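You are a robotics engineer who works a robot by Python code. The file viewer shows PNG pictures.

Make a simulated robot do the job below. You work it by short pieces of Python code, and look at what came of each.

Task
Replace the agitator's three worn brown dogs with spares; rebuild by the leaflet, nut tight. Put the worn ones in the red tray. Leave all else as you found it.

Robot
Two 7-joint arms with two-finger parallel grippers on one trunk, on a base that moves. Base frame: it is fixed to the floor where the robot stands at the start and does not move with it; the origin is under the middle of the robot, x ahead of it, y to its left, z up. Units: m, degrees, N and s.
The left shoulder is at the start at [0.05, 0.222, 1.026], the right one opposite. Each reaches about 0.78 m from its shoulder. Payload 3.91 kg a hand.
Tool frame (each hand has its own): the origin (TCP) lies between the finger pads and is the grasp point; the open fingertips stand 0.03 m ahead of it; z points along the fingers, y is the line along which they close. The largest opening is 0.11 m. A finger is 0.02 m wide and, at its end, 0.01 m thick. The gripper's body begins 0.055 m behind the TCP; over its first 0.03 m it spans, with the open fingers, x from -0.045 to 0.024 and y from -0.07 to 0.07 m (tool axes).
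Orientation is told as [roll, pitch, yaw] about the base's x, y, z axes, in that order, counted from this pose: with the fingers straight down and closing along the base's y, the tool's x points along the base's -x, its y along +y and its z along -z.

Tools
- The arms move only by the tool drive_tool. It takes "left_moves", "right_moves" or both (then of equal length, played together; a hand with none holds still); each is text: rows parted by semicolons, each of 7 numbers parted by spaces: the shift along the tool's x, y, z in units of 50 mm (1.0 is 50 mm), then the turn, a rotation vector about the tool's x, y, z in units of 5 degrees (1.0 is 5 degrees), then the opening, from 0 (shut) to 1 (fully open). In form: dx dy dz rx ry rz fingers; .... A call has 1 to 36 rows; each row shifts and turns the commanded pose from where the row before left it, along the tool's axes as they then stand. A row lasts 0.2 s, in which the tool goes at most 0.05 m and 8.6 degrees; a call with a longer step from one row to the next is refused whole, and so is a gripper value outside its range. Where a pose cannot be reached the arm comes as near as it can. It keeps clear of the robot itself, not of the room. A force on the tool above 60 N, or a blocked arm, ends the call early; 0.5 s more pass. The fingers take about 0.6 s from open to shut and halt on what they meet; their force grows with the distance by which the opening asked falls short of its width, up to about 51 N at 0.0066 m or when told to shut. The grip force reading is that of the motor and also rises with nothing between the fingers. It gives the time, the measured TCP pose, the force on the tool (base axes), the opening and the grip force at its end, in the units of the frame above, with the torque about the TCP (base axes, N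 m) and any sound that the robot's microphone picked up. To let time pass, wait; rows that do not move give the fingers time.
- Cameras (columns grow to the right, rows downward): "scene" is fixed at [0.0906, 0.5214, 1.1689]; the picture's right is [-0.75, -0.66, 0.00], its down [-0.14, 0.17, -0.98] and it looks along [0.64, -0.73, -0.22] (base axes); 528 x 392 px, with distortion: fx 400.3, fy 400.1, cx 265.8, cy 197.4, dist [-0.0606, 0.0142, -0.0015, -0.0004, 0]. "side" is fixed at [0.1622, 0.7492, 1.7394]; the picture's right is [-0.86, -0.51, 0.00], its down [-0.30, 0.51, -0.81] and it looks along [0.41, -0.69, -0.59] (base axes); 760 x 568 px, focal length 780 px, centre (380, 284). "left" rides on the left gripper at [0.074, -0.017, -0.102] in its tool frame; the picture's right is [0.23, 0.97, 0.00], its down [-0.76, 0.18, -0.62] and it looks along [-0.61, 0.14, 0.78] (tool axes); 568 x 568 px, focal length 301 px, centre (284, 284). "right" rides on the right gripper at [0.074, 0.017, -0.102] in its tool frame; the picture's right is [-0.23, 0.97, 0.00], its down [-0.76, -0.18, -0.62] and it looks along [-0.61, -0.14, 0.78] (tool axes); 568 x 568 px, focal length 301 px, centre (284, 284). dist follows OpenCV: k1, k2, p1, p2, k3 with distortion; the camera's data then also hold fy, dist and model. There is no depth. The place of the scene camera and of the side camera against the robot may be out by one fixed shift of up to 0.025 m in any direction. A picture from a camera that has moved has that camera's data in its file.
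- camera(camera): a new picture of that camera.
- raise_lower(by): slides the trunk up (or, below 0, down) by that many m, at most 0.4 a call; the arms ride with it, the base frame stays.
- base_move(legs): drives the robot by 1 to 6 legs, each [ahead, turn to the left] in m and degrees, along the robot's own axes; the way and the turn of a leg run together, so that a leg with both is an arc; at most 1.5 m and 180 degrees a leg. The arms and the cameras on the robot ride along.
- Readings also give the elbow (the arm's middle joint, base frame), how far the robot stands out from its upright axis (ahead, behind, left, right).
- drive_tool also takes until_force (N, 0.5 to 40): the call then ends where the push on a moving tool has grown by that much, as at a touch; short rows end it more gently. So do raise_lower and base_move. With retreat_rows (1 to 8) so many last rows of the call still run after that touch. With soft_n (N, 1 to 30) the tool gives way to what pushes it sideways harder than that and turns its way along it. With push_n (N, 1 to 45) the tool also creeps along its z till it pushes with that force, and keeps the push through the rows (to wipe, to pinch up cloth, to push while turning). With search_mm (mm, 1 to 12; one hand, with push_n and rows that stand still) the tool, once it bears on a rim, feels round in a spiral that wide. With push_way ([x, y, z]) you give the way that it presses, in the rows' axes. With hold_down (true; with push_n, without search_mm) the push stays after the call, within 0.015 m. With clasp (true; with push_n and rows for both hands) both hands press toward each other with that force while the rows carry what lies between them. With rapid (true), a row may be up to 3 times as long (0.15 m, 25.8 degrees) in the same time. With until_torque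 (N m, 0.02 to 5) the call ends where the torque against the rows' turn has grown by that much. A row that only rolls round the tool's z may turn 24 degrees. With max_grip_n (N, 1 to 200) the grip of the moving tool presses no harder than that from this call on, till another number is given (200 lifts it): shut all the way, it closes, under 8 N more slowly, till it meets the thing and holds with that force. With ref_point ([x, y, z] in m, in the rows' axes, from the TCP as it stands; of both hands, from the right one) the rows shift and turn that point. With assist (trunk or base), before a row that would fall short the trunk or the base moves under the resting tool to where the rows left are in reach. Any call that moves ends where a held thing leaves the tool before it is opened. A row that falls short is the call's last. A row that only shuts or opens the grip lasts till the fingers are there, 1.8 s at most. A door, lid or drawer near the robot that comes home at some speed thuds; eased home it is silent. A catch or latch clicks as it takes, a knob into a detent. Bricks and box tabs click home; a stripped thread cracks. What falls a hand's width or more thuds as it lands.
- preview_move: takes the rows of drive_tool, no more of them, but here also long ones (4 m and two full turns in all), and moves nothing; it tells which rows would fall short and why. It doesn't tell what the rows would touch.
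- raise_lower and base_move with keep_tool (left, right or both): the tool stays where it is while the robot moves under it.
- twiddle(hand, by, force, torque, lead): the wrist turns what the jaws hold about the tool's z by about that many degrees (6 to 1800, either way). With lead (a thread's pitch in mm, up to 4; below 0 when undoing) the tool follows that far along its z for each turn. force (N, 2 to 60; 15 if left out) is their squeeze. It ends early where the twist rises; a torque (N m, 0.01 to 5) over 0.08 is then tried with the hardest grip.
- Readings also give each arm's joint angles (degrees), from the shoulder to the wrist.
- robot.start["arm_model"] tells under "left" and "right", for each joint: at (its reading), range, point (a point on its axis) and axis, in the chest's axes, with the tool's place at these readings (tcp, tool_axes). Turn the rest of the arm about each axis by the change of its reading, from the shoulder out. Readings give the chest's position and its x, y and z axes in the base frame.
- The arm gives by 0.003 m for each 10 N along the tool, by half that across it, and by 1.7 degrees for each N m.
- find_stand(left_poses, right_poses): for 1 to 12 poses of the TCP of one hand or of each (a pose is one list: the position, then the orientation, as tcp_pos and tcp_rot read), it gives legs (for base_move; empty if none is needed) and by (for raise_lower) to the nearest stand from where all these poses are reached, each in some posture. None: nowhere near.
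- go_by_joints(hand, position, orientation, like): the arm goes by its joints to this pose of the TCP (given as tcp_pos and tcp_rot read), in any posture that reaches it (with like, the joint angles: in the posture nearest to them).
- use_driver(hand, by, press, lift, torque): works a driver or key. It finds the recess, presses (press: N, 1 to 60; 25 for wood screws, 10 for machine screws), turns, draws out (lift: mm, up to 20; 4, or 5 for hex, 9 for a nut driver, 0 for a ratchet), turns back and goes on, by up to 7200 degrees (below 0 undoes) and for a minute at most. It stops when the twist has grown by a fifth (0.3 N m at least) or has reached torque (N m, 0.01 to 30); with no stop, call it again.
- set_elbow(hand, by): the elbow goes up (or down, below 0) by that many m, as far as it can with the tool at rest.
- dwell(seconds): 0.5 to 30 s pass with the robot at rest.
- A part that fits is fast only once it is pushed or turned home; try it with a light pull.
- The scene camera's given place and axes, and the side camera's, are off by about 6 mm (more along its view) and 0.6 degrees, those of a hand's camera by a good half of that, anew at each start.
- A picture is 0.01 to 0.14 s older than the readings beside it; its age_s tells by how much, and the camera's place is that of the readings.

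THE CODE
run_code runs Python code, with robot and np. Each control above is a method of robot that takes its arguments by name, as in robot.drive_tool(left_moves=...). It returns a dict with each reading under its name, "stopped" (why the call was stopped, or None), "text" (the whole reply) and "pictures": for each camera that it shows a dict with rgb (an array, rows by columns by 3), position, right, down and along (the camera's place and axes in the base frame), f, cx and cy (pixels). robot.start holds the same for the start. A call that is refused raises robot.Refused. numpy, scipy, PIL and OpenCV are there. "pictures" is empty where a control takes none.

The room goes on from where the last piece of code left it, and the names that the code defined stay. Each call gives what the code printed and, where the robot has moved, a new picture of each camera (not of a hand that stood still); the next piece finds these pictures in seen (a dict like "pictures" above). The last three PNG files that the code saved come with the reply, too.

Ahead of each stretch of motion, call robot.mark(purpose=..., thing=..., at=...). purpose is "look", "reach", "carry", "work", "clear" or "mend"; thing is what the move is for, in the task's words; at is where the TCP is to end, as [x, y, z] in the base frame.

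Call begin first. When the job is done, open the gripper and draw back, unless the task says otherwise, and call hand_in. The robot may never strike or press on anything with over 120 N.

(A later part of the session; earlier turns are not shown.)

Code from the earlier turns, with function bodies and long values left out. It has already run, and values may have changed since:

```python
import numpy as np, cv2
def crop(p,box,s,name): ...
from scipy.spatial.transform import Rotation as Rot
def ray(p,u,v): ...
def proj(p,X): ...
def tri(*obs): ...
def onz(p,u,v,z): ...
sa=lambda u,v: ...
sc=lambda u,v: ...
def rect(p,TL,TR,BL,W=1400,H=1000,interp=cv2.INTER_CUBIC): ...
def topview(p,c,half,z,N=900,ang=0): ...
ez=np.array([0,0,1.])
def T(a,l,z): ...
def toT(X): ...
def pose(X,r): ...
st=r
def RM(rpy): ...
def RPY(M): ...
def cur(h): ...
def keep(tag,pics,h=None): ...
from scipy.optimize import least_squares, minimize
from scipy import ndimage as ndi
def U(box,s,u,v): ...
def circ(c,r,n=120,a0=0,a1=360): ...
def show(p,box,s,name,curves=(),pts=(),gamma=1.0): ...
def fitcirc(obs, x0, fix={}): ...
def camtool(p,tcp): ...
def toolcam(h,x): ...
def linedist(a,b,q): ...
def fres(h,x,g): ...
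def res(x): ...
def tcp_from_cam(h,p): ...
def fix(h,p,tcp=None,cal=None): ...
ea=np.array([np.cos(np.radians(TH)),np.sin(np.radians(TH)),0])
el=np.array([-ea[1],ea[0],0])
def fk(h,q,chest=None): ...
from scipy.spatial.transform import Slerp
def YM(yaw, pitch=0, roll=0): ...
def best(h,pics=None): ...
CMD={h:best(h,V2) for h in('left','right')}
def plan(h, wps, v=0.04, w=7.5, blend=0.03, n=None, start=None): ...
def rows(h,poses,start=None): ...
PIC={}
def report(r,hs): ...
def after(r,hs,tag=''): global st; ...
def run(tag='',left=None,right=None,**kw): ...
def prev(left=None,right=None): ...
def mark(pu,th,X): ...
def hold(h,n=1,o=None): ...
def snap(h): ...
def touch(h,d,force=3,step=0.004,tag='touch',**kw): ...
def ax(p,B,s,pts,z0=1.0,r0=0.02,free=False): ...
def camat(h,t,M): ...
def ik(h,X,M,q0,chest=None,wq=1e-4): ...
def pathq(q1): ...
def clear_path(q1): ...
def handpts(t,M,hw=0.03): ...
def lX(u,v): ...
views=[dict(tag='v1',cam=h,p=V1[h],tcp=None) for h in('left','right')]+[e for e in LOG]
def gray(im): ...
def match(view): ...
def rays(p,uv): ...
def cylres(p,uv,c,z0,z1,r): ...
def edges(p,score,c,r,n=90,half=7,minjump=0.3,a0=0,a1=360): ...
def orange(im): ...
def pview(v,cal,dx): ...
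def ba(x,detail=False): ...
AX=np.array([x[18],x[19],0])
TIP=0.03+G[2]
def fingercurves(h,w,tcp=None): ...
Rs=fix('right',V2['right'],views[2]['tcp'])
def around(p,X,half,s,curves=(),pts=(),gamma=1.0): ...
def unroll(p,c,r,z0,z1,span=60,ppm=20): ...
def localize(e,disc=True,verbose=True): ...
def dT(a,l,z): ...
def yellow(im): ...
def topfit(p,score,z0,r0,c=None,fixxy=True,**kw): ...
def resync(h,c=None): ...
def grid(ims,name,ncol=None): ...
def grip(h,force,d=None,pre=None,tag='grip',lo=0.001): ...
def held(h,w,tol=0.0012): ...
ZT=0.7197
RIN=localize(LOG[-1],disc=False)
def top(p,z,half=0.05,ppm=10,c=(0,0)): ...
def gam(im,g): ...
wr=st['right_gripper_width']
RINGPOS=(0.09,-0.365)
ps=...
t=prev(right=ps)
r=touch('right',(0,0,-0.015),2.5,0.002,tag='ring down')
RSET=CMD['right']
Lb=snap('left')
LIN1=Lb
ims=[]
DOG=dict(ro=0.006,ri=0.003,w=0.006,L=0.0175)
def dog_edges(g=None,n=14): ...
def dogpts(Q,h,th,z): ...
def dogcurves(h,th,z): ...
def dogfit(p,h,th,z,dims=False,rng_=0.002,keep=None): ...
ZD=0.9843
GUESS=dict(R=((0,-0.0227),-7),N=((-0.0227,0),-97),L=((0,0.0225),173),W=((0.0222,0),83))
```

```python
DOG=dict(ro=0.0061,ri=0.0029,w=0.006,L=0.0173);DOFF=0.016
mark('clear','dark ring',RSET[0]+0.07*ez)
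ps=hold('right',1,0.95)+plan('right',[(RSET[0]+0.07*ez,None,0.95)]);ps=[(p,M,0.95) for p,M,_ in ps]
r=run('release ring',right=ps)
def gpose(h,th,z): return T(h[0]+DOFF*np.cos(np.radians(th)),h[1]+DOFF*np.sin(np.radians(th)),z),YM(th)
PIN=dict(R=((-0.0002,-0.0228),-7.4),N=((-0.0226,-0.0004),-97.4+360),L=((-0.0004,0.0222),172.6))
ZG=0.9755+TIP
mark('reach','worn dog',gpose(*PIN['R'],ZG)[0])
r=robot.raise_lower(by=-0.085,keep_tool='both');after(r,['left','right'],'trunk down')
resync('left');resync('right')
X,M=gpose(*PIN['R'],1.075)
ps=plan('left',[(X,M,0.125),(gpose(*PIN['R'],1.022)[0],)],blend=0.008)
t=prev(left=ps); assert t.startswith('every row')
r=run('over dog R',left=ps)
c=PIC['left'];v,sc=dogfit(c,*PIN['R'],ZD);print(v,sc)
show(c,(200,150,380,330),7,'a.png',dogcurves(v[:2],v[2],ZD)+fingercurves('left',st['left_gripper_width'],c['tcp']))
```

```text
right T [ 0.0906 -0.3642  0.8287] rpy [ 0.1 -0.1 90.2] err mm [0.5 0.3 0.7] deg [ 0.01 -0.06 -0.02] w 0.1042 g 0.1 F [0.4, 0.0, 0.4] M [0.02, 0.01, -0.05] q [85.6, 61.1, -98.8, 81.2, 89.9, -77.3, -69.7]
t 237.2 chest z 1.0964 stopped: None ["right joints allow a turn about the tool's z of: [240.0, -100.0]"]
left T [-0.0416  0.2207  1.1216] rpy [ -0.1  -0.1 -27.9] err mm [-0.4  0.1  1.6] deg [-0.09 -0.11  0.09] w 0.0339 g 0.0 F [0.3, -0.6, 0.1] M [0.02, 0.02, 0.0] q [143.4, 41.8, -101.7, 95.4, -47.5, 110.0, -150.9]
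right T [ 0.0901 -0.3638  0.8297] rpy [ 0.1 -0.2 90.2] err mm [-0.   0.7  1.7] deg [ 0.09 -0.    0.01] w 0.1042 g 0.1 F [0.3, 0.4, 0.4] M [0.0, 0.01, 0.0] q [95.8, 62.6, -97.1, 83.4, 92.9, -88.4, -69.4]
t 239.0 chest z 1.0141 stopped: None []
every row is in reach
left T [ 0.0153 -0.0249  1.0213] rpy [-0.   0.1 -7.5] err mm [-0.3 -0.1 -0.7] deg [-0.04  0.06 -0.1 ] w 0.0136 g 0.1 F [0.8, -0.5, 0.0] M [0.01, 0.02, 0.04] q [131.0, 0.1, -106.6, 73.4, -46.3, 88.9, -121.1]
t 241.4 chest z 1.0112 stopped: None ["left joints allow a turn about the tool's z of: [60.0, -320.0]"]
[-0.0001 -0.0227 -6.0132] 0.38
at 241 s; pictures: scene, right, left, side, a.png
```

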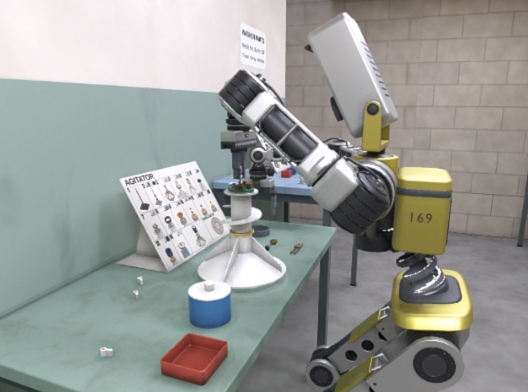

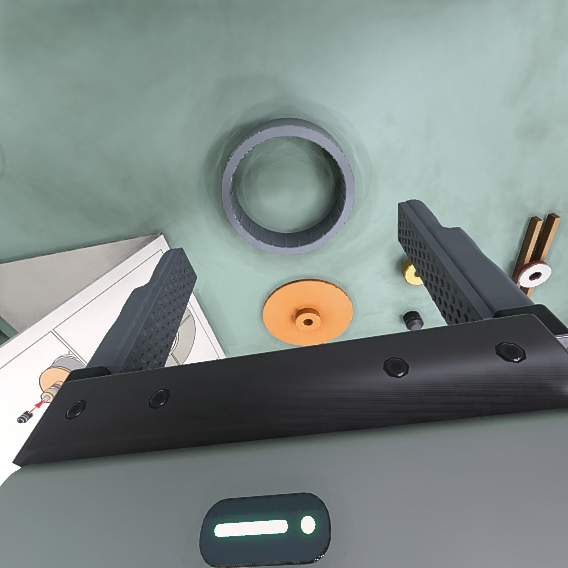

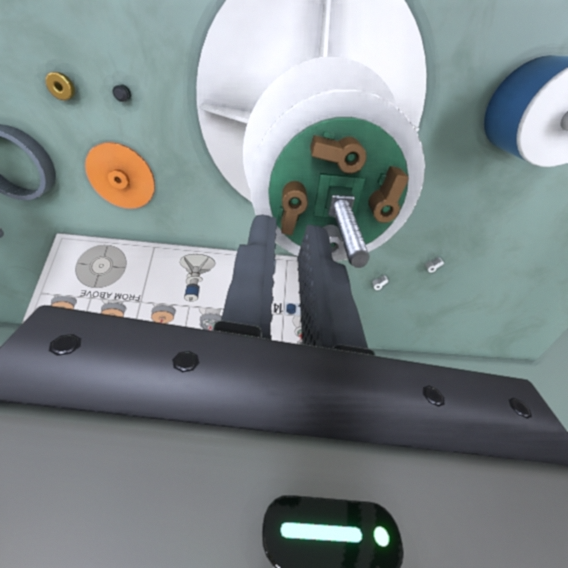

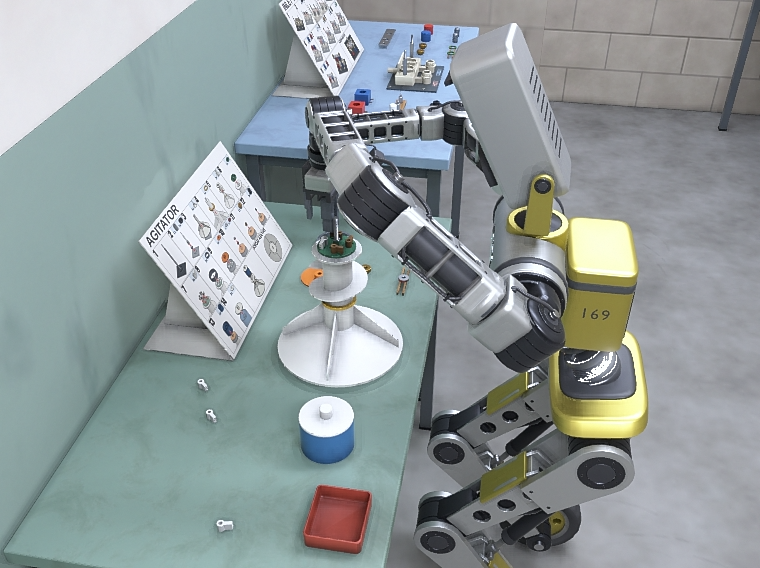

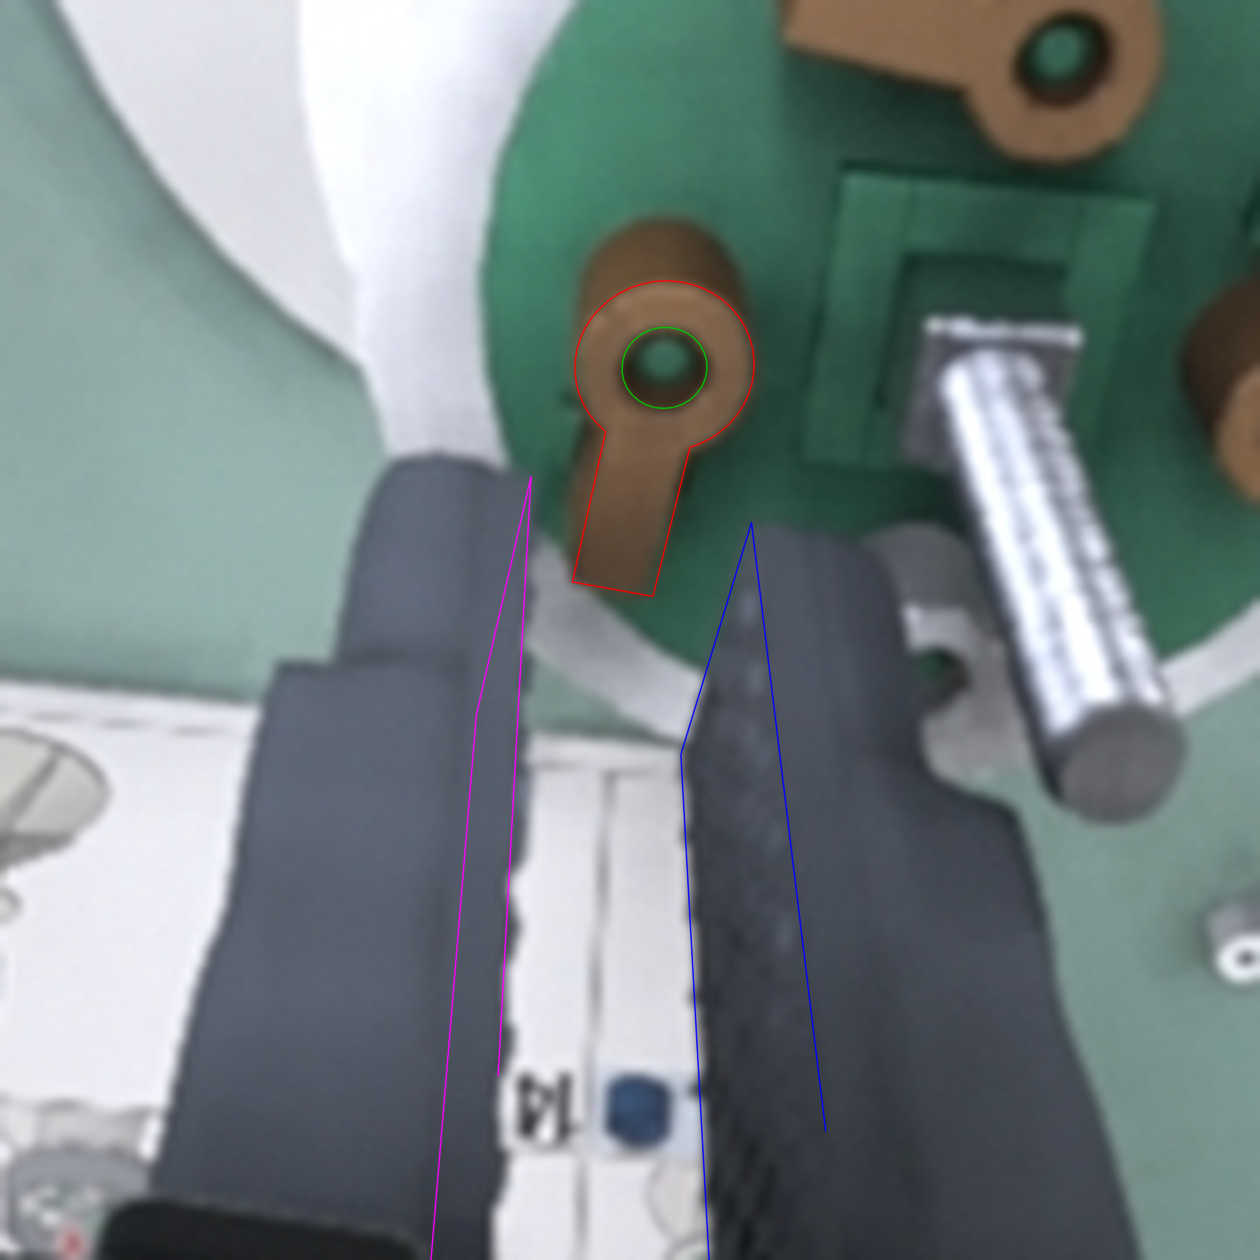

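```python
OVR=c
for k in('N','L'): print(k,dogfit(c,*PIN[k],ZD))
q=U((200,150),7,663,216);print('hub bottom',[(z,round(float(np.linalg.norm(toT(onz(c,*q,z))[:2]-v[:2])),4)) for z in(0.968,0.969,0.970,0.971)])
resync('left')
X,M=gpose(v[:2],-7.2,ZG)
r=run('at dog R',left=plan('left',[(X,M,0.115)],v=0.006),until_force=5);assert not r['stopped']
c=PIC['left'];v1,sc=dogfit(c,v[:2],-7,ZD,keep=lambda Q:Q[:,0]<0.007);print(v1,sc)
def intool(c,h,z):
    t,M=c['tcp'];return (M.T@(T(h[0],h[1],z)-t)*1e3).round(2)
print('hole in tool',intool(c,v1,ZD))
show(c,(235,170,355,290),9,'a.png',dogcurves(v1[:2],v1[2],ZD)+fingercurves('left',st['left_gripper_width'],c['tcp']))
```

```text
N (array([ -0.0223,  -0.0003, 262.2552]), np.float64(0.54))
L (array([  0.    ,   0.022 , 171.6765]), np.float64(0.35))
hub bottom [(0.968, 0.0046), (0.969, 0.0049), (0.97, 0.0053), (0.971, 0.0056)]
left T [ 0.0155 -0.0249  1.0037] rpy [-0.1 -0.  -7. ] err mm [-0.3 -0.3 -0.7] deg [-0.1  -0.03  0.22] w 0.0136 g 0.0 F [0.3, 0.4, -0.6] M [0.01, 0.0, 0.01] q [129.7, 0.6, -107.3, 75.8, -47.4, 86.5, -119.6]
t 242.7 chest z 1.0112 stopped: None ["left joints allow a turn about the tool's z of: [60.0, -320.0]"]
[ -0.0003  -0.0227 -11.1985] 0.51
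hole in tool [15.95  0.28 19.44]
at 243 s; pictures: scene, left, side, a.png
```

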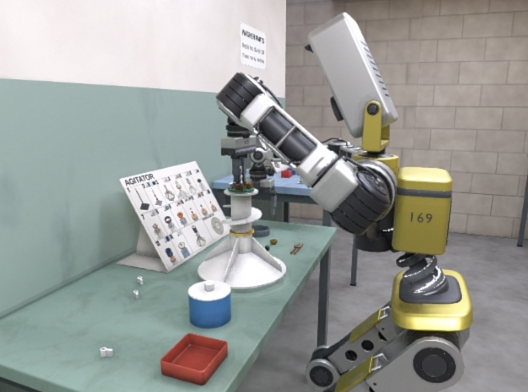

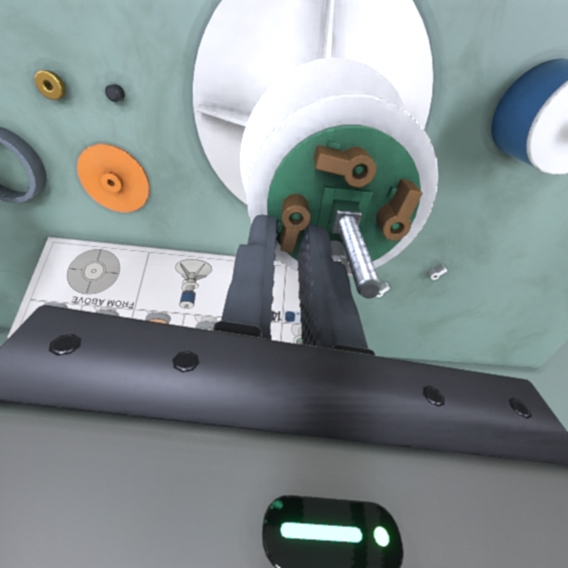

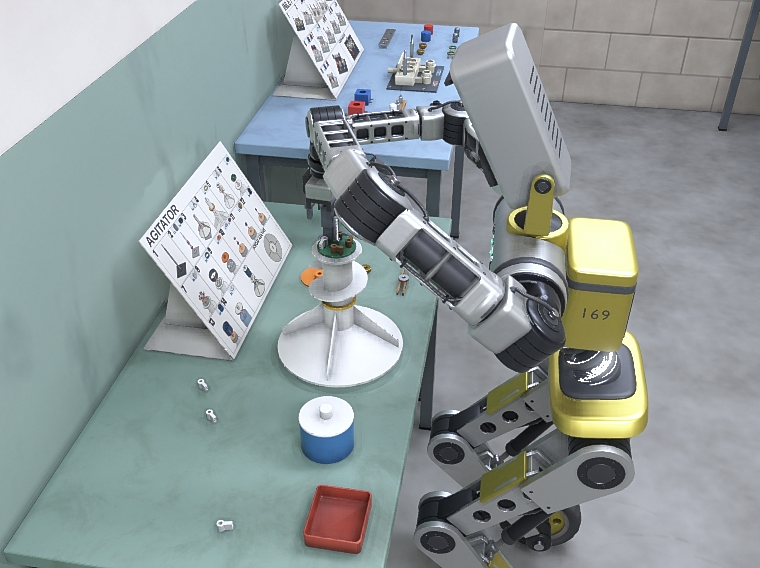

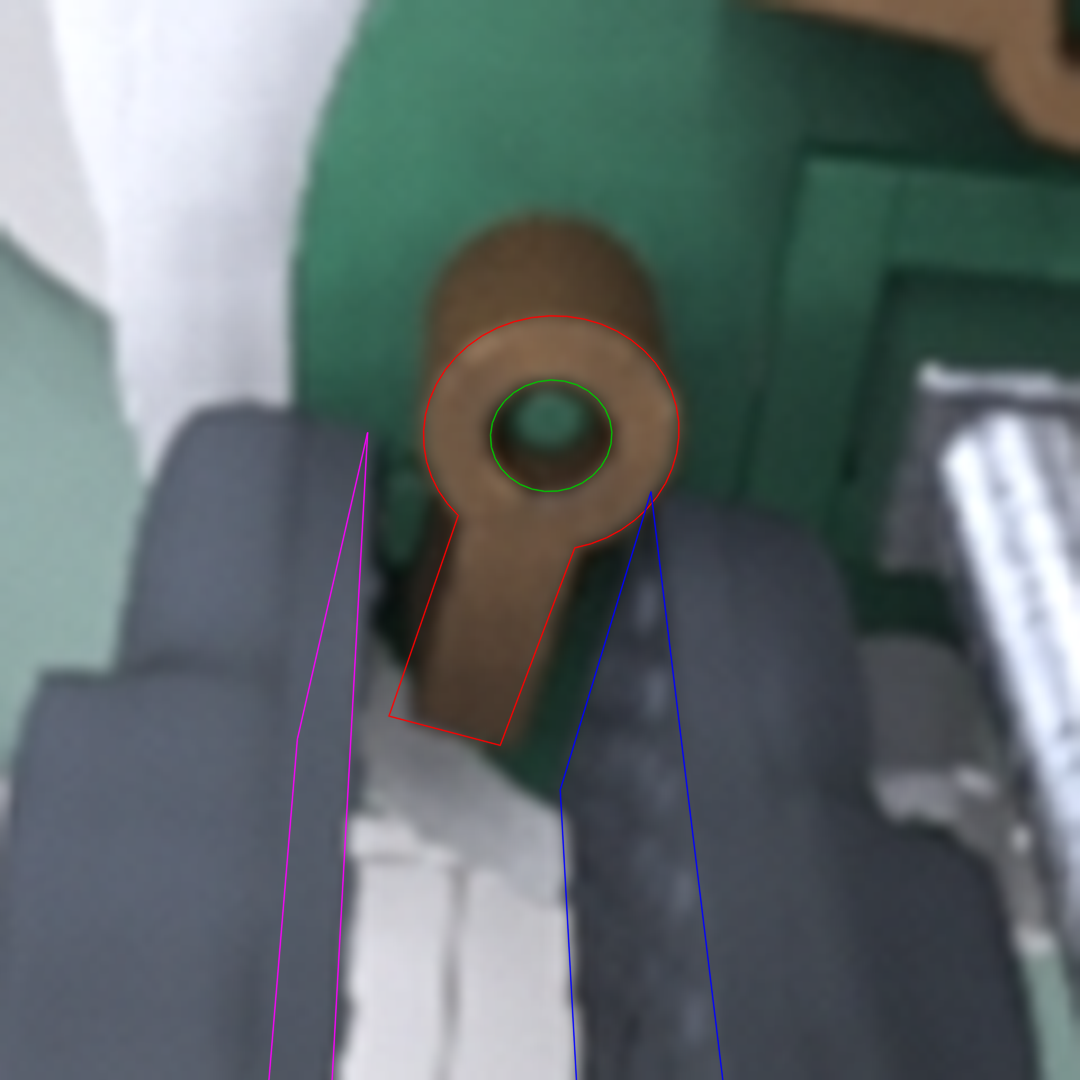

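```python
HD=0.012;ZP=ZD-HD;ZG=0.9763+TIP
grip('left',25,0.0013*ez,None,'grip dog R');wdog=st['left_gripper_width']
GR=PIC['left'];v2,sc=dogfit(GR,v1[:2],-7,ZD,keep=lambda Q:Q[:,0]<0.005);print('hole in tool',intool(GR,v2,ZD),v2)
TRAY=(-0.086,0.414)
mark('carry','worn dog',T(*TRAY,0.76))
p,M=CMD['left']
r=run('dog R up',left=plan('left',[(p+0.02*ez,)],v=0.006),until_force=8);assert not r['stopped'];held('left',wdog)
c=PIC['left'];UPR=c
grid([show(GR,(235,160,355,280),7,None),show(c,(235,160,355,280),7,None)],'a.png')
```

```text
left T [ 0.015  -0.0244  1.0064] rpy [-0.1 -0.  -7. ] err mm [-0.8  0.3  0.6] deg [-0.1  -0.04  0.24] w 0.0053 g 17.1 F [0.0, -0.3, 0.6] M [0.03, 0.01, 0.0] q [129.8, 0.6, -107.2, 75.6, -47.4, 86.8, -119.7]
t 243.4 chest z 1.0112 stopped: None ["left joints allow a turn about the tool's z of: [60.0, -320.0]"]
hole in tool [15.78 -0.05 22.1 ] [-0.0007 -0.0225 -1.4665]
left T [ 0.0156 -0.0248  1.0251] rpy [-0.1  0.  -6.9] err mm [-0.1 -0.1 -0.6] deg [-0.06 -0.01  0.28] w 0.0046 g 27.1 F [0.1, -0.1, 0.3] M [0.02, -0.02, 0.01] q [131.6, -0.2, -107.1, 72.5, -45.4, 89.2, -121.3]
t 244.8 chest z 1.011 stopped: None ["left joints allow a turn about the tool's z of: [60.0, -320.0]"]
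at 245 s; pictures: scene, left, side, a.png
```

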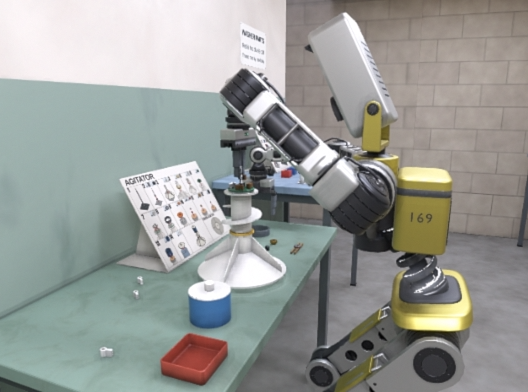

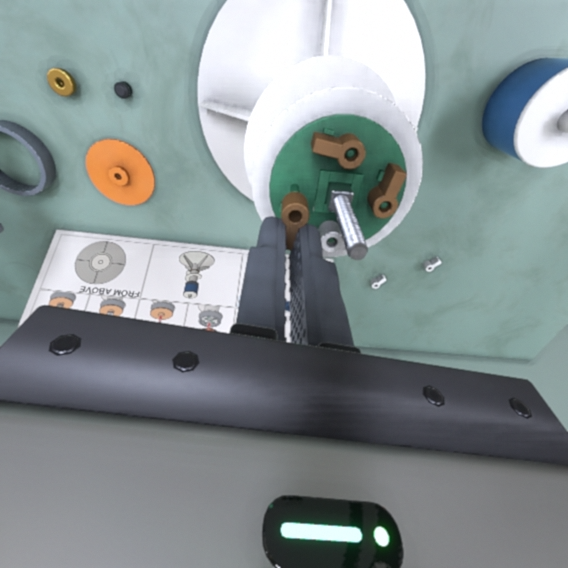

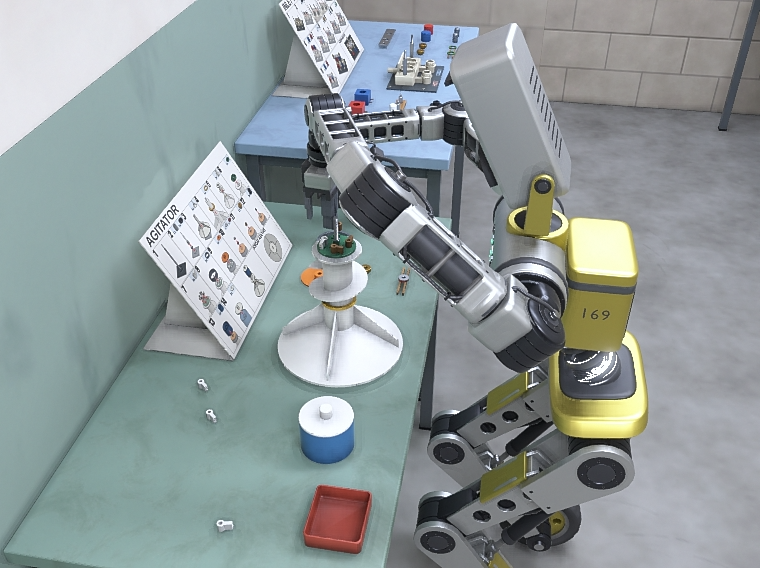

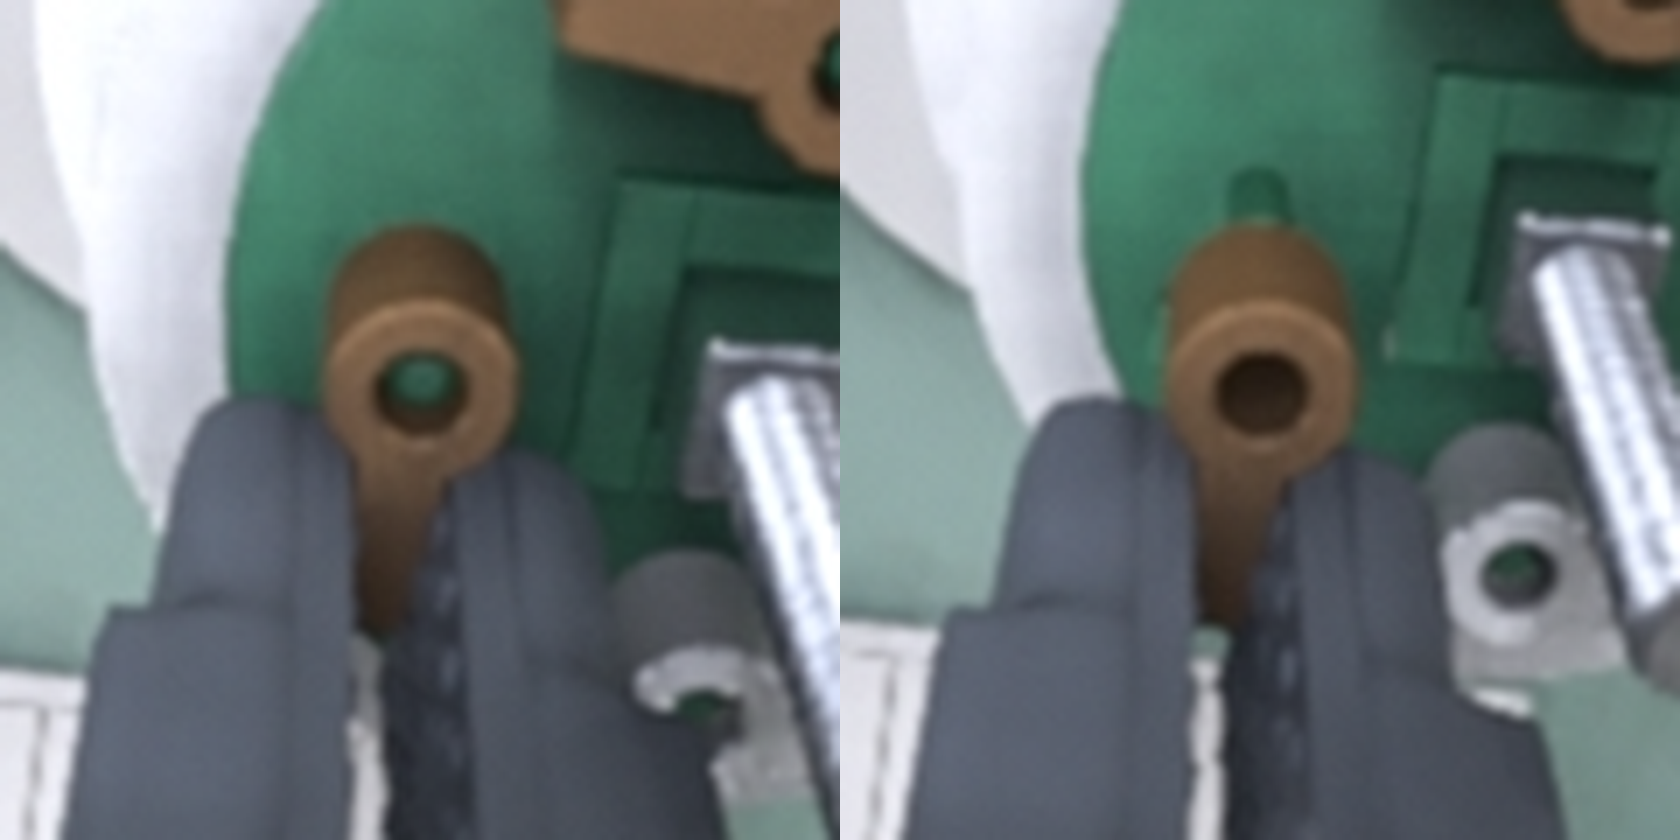

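```python
SP=dict(s1=((0.2405,0.1495),148),s2=((0.1955,0.2245),147),s3=((0.0965,0.452),194))
TS=[(-0.070,0.392),(-0.072,0.425),(-0.105,0.40)]
p,M=CMD['left'];pa=toT(p)
way=[(T(pa[0],pa[1],1.078),),(T(0,0.13,1.078),YM(30)),(T(*TS[0],0.90),YM(90)),(T(*TS[0],0.768),YM(100))]
ps=plan('left',way,blend=0.012,w=8)
print(len(ps),[toT(q[0]) for q in ps[:4]]);t=prev(left=ps)
long=[(w_[0],w_[1] if len(w_)>1 else M,0.0) for w_ in way]+[(T(*TS[0],0.83),YM(105),0.1),(gpose(*SP['s1'],0.80)[0],YM(148),0.1),(*gpose(*SP['s1'],0.753),0.1),(gpose(*SP['s1'],0.80)[0],YM(148),0.1),(T(0.1,0.1,1.07),YM(60),0.1),(*gpose(*PIN['R'],1.078),0.1),(*gpose(*PIN['R'],1.005),0.1)]
t2=prev(left=long)
assert t.startswith('every row')
r=run('over tray 1',left=ps);held('left',0.0046)
```

```text
19 [array([ 0.0158, -0.0247,  1.0475]), array([ 0.0148, -0.0153,  1.0779]), array([0.0115, 0.0174, 1.078 ]), array([0.0081, 0.0502, 1.078 ])]
every row is in reach
every row is in reach
left T [-0.0706  0.392   0.7696] rpy [ -0.3   0.1 100. ] err mm [-0.6 -0.   1.6] deg [ 0.02 -0.28  0.01] w 0.0046 g 27.2 F [0.5, 0.5, -0.3] M [-0.02, 0.03, -0.03] q [121.5, 86.6, -133.3, 124.2, -95.2, 79.0, -42.8]
t 249.1 chest z 1.0091 stopped: None ["left joints allow a turn about the tool's z of: [130.0, -210.0]"]
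at 249 s; pictures: scene, left, side
```

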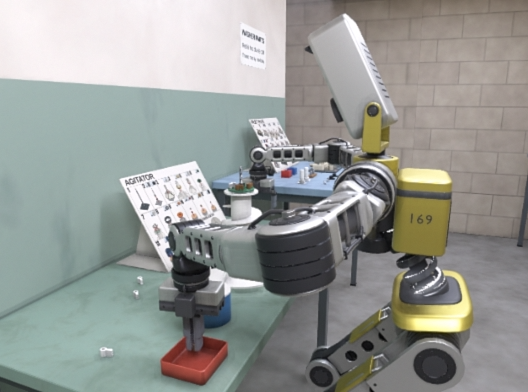

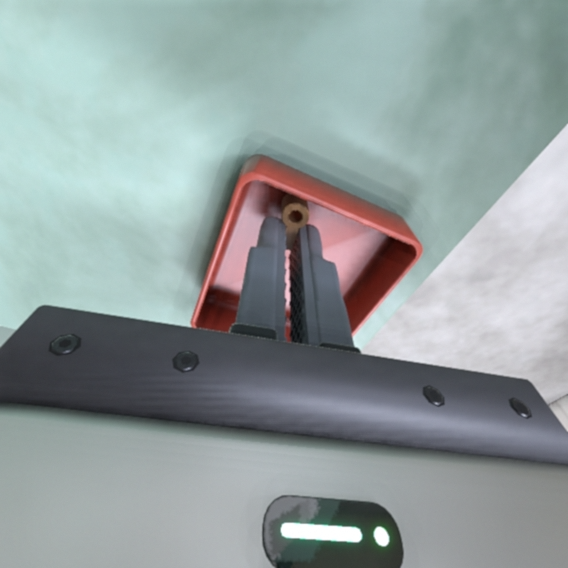

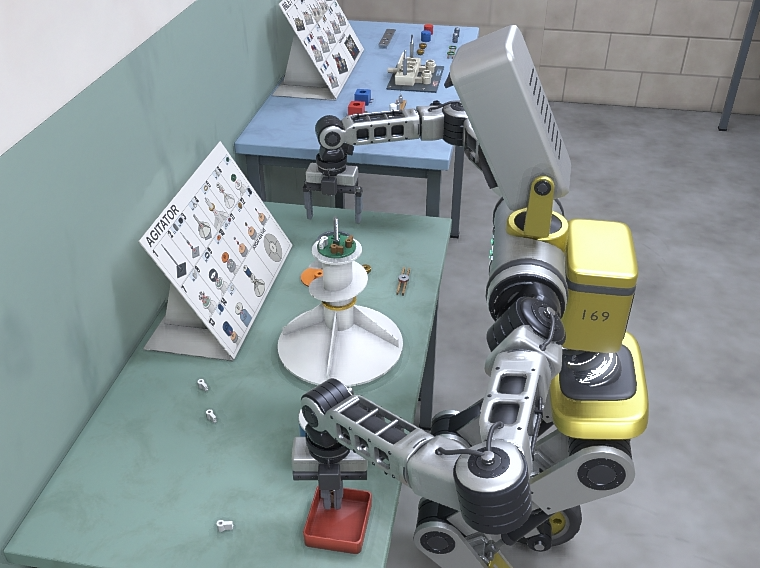

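```python
c=PIC['left'];print([toT(onz(c,*q,0.747)) for q in[(243,176),(420,248),(194,322)]])
p,M=CMD['left']
ps=[(p+dT(0,0.005,-0.003),M,0),(p+dT(0,0.009,-0.006),M,0)]+[(p+dT(0,0.009,-0.006-0.002*i),M,0) for i in range(1,8)]
r=run('dog in tray',left=ps,until_force=2.5);resync('left');ZTRAY=CMD['left'][0][2];assert r['stopped']
mark('clear','worn dog',CMD['left'][0]+0.06*ez)
r=run('release in tray',left=hold('left',1,0.14))
```

```text
[array([-0.0416,  0.3691,  0.747 ]), array([-0.1291,  0.3688,  0.747 ]), array([-0.0416,  0.4602,  0.747 ])]
left T [-0.0705  0.4013  0.7604] rpy [ -0.2   0.2 100. ] err mm [-0.5  0.3 12.4] deg [-0.07 -0.23  0.04] w 0.0046 g 27.1 F [-0.4, 0.5, 1.3] M [-0.01, 0.0, 0.0] q [120.4, 87.5, -133.6, 122.8, -96.1, 78.0, -44.7]
t 250.6 chest z 1.0091 stopped: stopped in row 5 (left hand): the force on the tool changed by as much as was asked; the commanded pose now lies on the row's line, as far along as the tool got ["left joints allow a turn about the tool's z of: [120.0, -210.0]", "stopped in row 5 (left hand): the force on the tool changed by as much as was asked; the commanded pose now lies on the row's line, as far along as the tool got"]
left T [-0.0705  0.4013  0.7604] rpy [ -0.2   0.2 100. ] err mm [-0.  0.  0.] deg [-0.  0. -0.] w 0.015 g 0.0 F [0.6, 0.0, -0.7] M [-0.02, -0.02, -0.02] q [120.4, 87.5, -133.6, 122.8, -96.1, 78.0, -44.7]
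t 251.1 chest z 1.0091 stopped: None ["left joints allow a turn about the tool's z of: [120.0, -210.0]"]
at 251 s; pictures: scene, left, side
```

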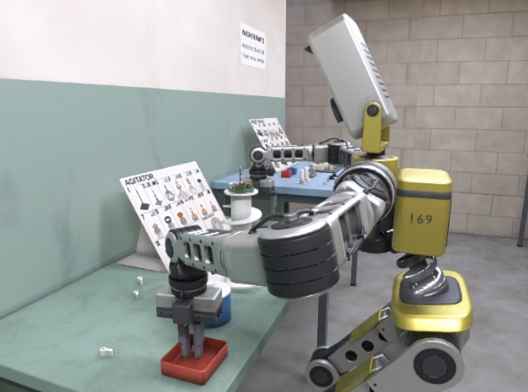

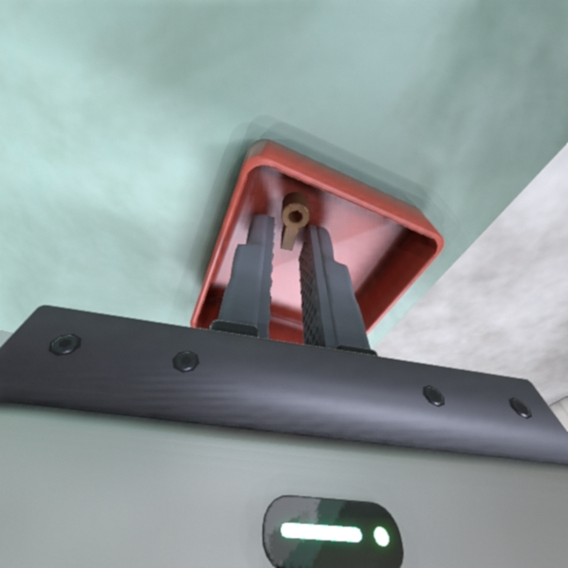

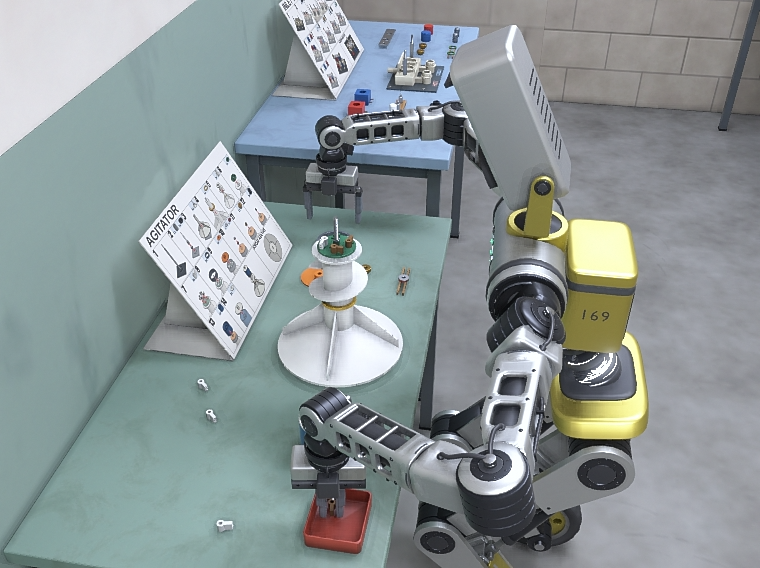

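```python
ZS=ZT+HD;ZGS=ZT+0.004+TIP
def to_spare(k):
    p,M=CMD['left'];X,N=gpose(*SP[k],ZGS+0.019)
    mark('reach','spare dog',X-0.019*ez)
    mid=(p+X)/2+dT(0.015,0.02,0);mid[2]=0.83
    ps=plan('left',[(p+0.06*ez,),(mid,Slerp([0,1],Rot.from_matrix([M,N]))(0.6).as_matrix()),(X+0.025*ez,N,0.14),(X,)],blend=0.015,w=8)
    t=prev(left=ps); assert t.startswith('every row')
    r=run('over '+k,left=ps)
    c=PIC['left'];v,sc=dogfit(c,*SP[k],ZS,rng_=0.004);print(v,sc,intool(c,v,ZS))
    show(c,(235,150,355,270),9,'a.png',dogcurves(v[:2],v[2],ZS)+fingercurves('left',st['left_gripper_width'],c['tcp']))
    return v
vs=to_spare('s2')
```

```text
every row is in reach
left T [0.1822 0.2333 0.7697] rpy [  0.2  -0.3 147.1] err mm [ 0.1  0.1 -2. ] deg [-0.14  0.38  0.15] w 0.015 g 0.1 F [-0.7, -1.4, -0.2] M [0.01, 0.0, 0.0] q [95.7, 24.8, -113.5, 59.4, -74.2, 75.1, -1.8]
t 254.0 chest z 1.0117 stopped: None ["left joints allow a turn about the tool's z of: [170.0, -180.0]"]
[  0.195    0.2311 154.8498] 0.09 [12.22 -5.24 37.93]
at 254 s; pictures: scene, left, side, a.png
```

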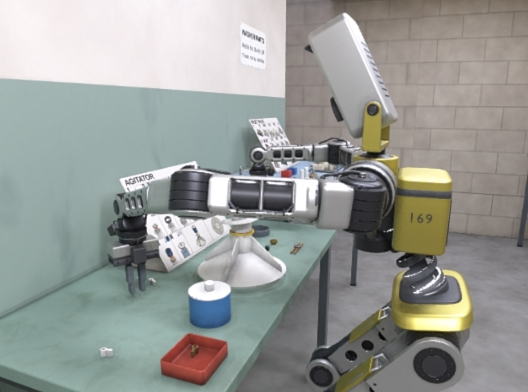

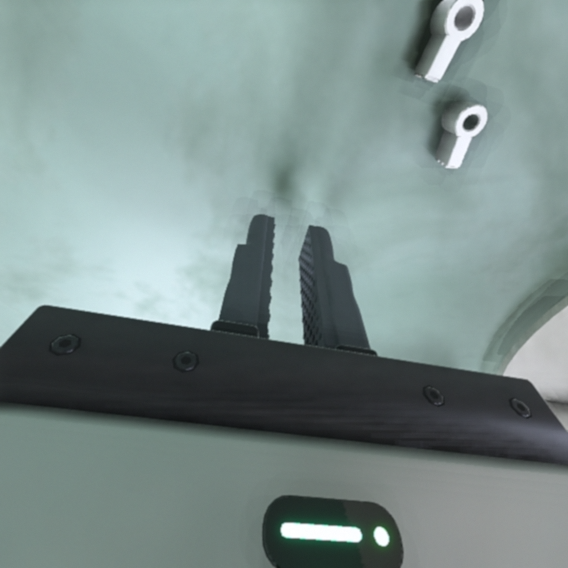

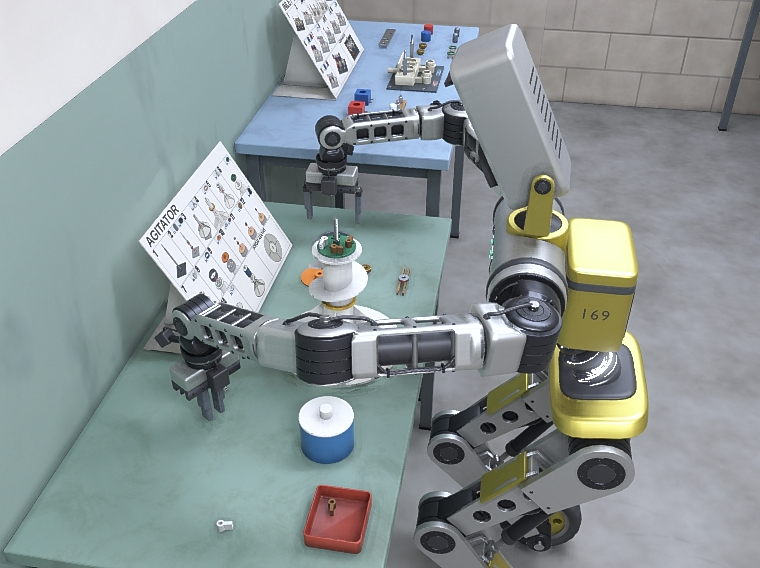

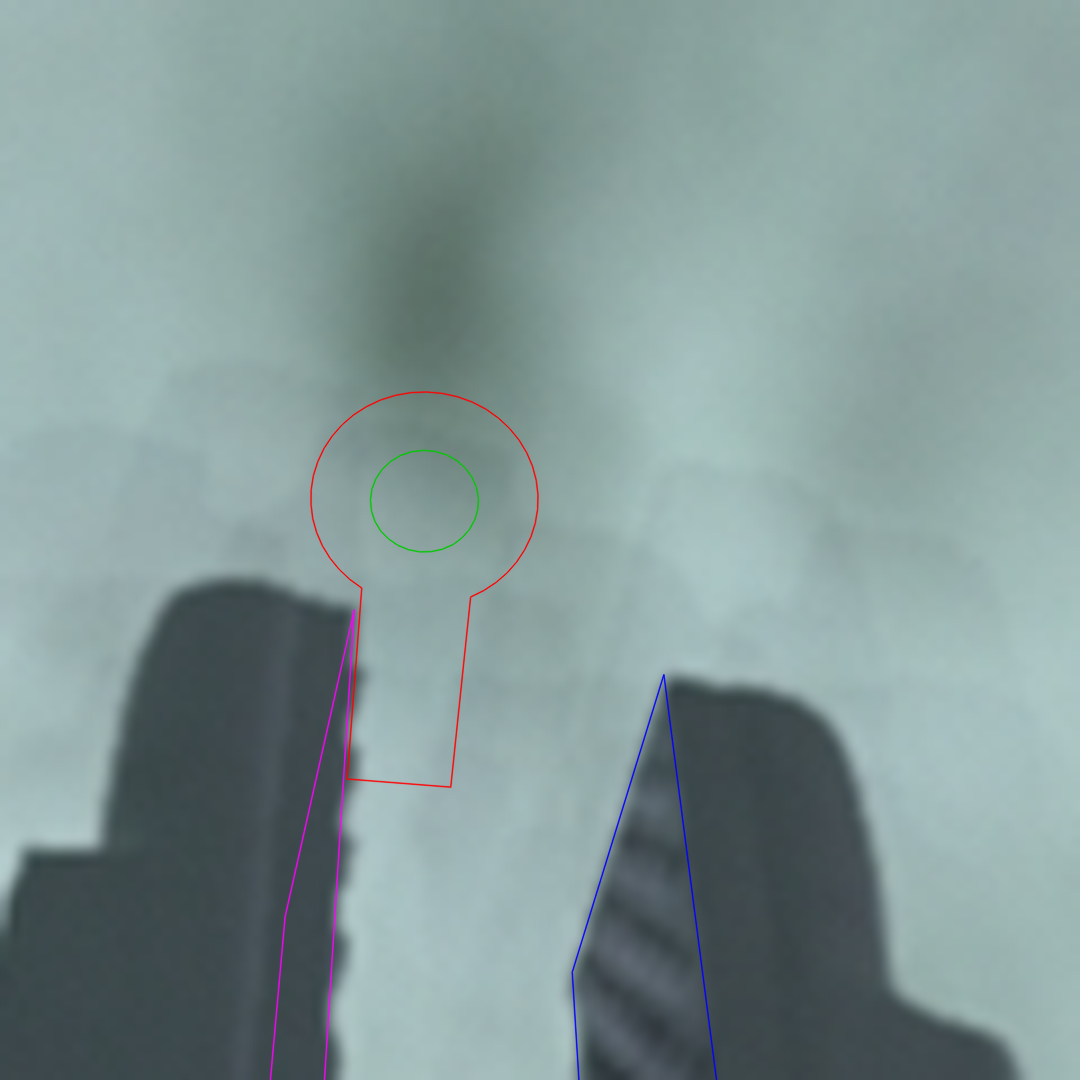

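```python
c=PIC['left']
for q in[(472,121),(465,16)]: print(toT(onz(c,*q,ZS)))
print('s1 expected',proj(c,T(*SP['s1'][0],ZS)),'s2',proj(c,T(*SP['s2'][0],ZS)))
print(r['text'][:0],st['text'])
for q in[(380,282),(435,264)]: print('earlier',toT(onz(UPR,*q,ZS)))
grid([show(c,(400,0,520,180),5,None),show(seen['scene'],(90,230,200,320),8,None)],'a.png')
show(seen['side'],(150,330,280,450),8,'b.png')
```

```text
[0.2026 0.1458 0.7317]
[0.2377 0.1488 0.7317]
s1 expected [462.8922   6.7704] s2 [294.2462 199.8535]
 time: 254.0
left_tcp_pos: [0.9365, 0.0431, 0.7704]
left_tcp_rot: [0.2, -0.4, 168.1]
left_contact_force: [-0.7, -1.4, -0.2]
left_moment: [0.01, 0.0, 0.0]
left_gripper_width: 0.015
left_grasp_force: 0.1
left_joint angles: [95.7, 24.8, -113.5, 59.4, -74.2, 75.1, -1.8]
left_elbow: [0.6586, 0.0729, 1.0302]
right_tcp_pos: [1.0648, -0.548, 0.8277]
right_tcp_rot: [0.1, -0.1, 111.2]
right_contact_force: [0.4, 0.5, -0.1]
right_moment: [-0.03, -0.01, -0.02]
right_gripper_width: 0.1042
right_grasp_force: 0.0
right_joint angles: [96.8, 62.5, -98.1, 83.3, 93.4, -88.3, -69.4]
right_elbow: [0.8368, -0.7258, 1.0262]
left joints allow a turn about the tool's z of: [170.0, -180.0]
trunk travel left (down, up): [-0.251, 0.231]
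robot x, y, heading: [0.4735, -0.3519, 21.1]
stands out: [0.671, 0.293, 0.402, 0.537]
chest position: [0.4746, -0.3533, 1.0117]
chest axes: [[0.9322, 0.362, 0.0], [-0.362, 0.9322, 0.0], [0.0, 0.0, 1.0]]
earlier [0.2331 0.156  0.7317]
earlier [0.1886 0.2315 0.7317]
at 254 s; pictures: a.png, b.png
```

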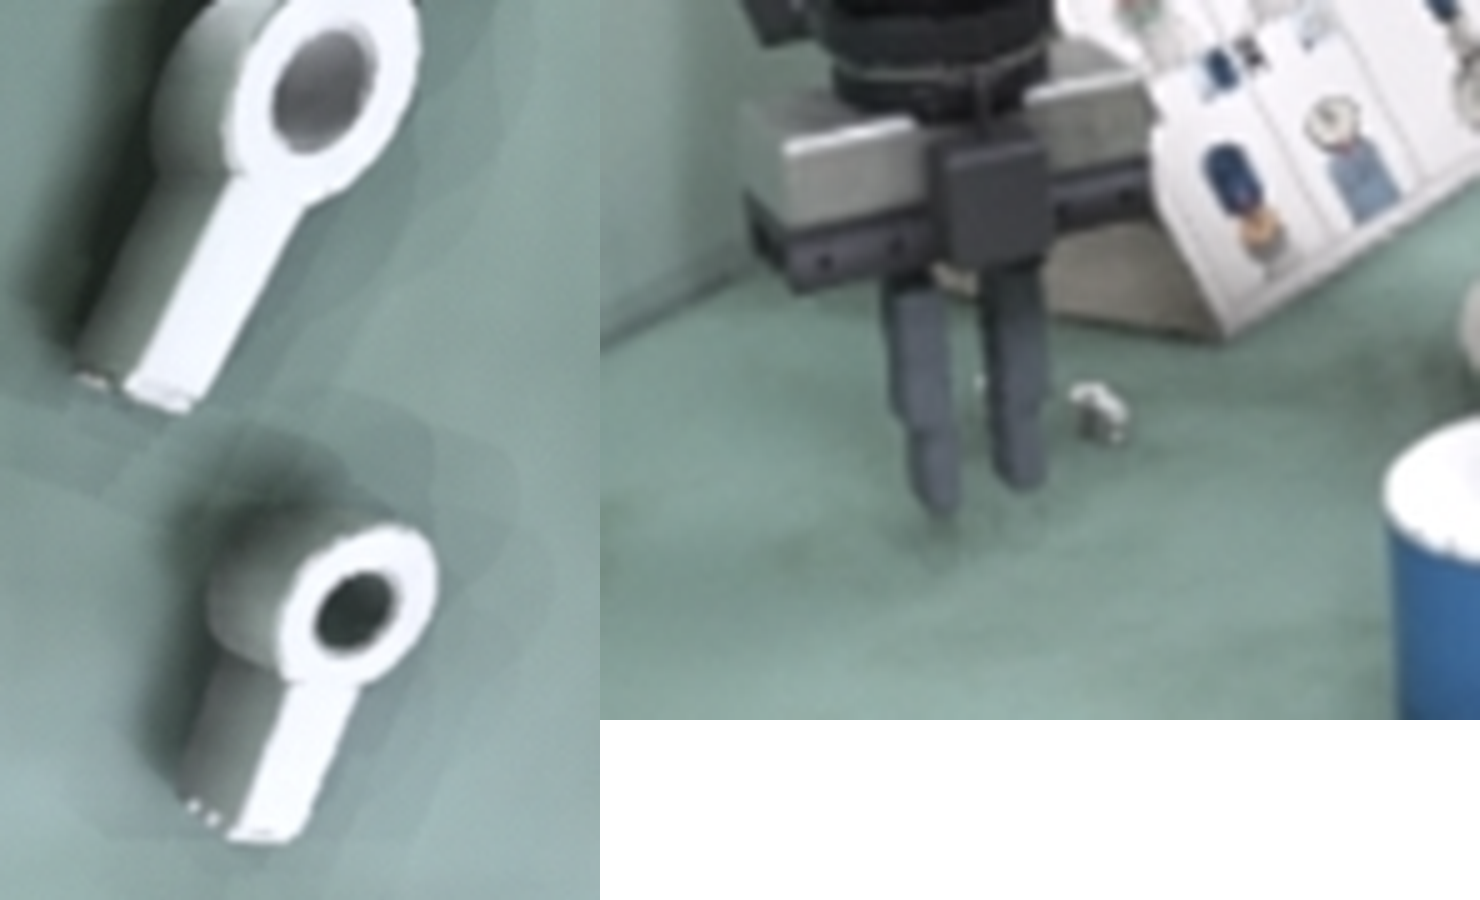

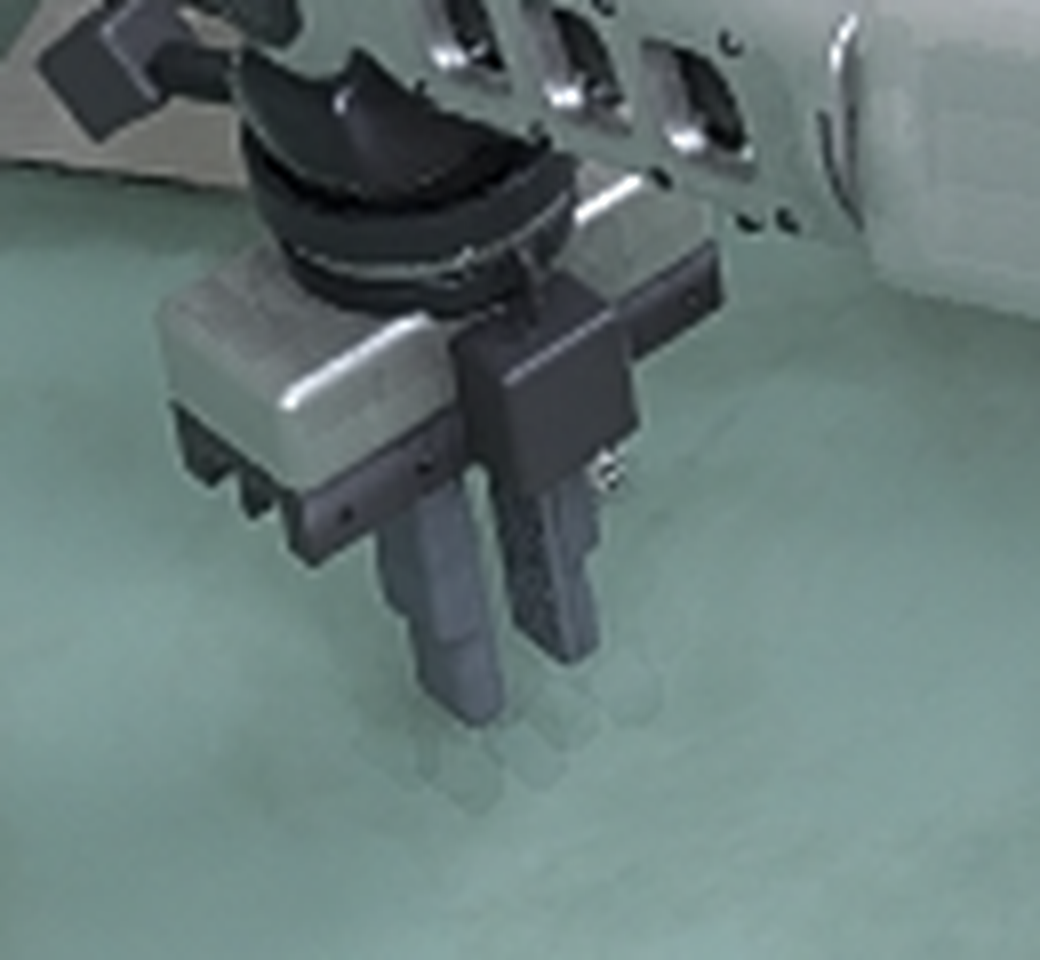

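```python
v2_,sc=dogfit(c,(0.2026,0.1458),150,ZS);print(v2_,sc);v1_,sc=dogfit(c,(0.2377,0.1488),148,ZS,keep=lambda Q:Q[:,0]>-0.001);print(v1_,sc)
SP['s2']=(tuple(v2_[:2]),v2_[2]);SP['s1']=(tuple(v1_[:2]),v1_[2])
resync('left')
X,N=gpose(*SP['s2'],ZGS+0.019)
mark('mend','spare dog',X-0.019*ez)
p,M=CMD['left']
ps=plan('left',[((p+X)/2+0.008*ez,),(X,N)],v=0.025)
t=prev(left=ps); assert t.startswith('every row')
r=run('over s2 again',left=ps)
def seespare(k,zs=None):
    c=PIC['left'];v,sc=dogfit(c,*SP[k],ZS,rng_=0.003);print(v,sc,intool(c,v,ZS))
    show(c,(235,150,355,270),8,'a.png',dogcurves(v[:2],v[2],ZS)+fingercurves('left',st['left_gripper_width'],c['tcp']));return v,sc
vs,sc=seespare('s2')
```

```text
[  0.2025   0.1462 156.7875] 0.52
[  0.2373   0.1493 142.6364] 0.54
every row is in reach
left T [0.1872 0.1522 0.7717] rpy [  0.    0.  156.7] err mm [-0.6 -0.3 -0. ] deg [-0.04 -0.01 -0.08] w 0.015 g 0.1 F [0.8, -0.1, 0.6] M [0.01, 0.03, -0.03] q [94.6, 13.6, -112.3, 53.5, -73.4, 75.9, 13.4]
t 255.4 chest z 1.0117 stopped: None ["left joints allow a turn about the tool's z of: [180.0, -160.0]"]
[  0.2028   0.1467 145.2861] 0.25 [16.48 -1.06 39.98]
at 255 s; pictures: scene, left, side, a.png
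```

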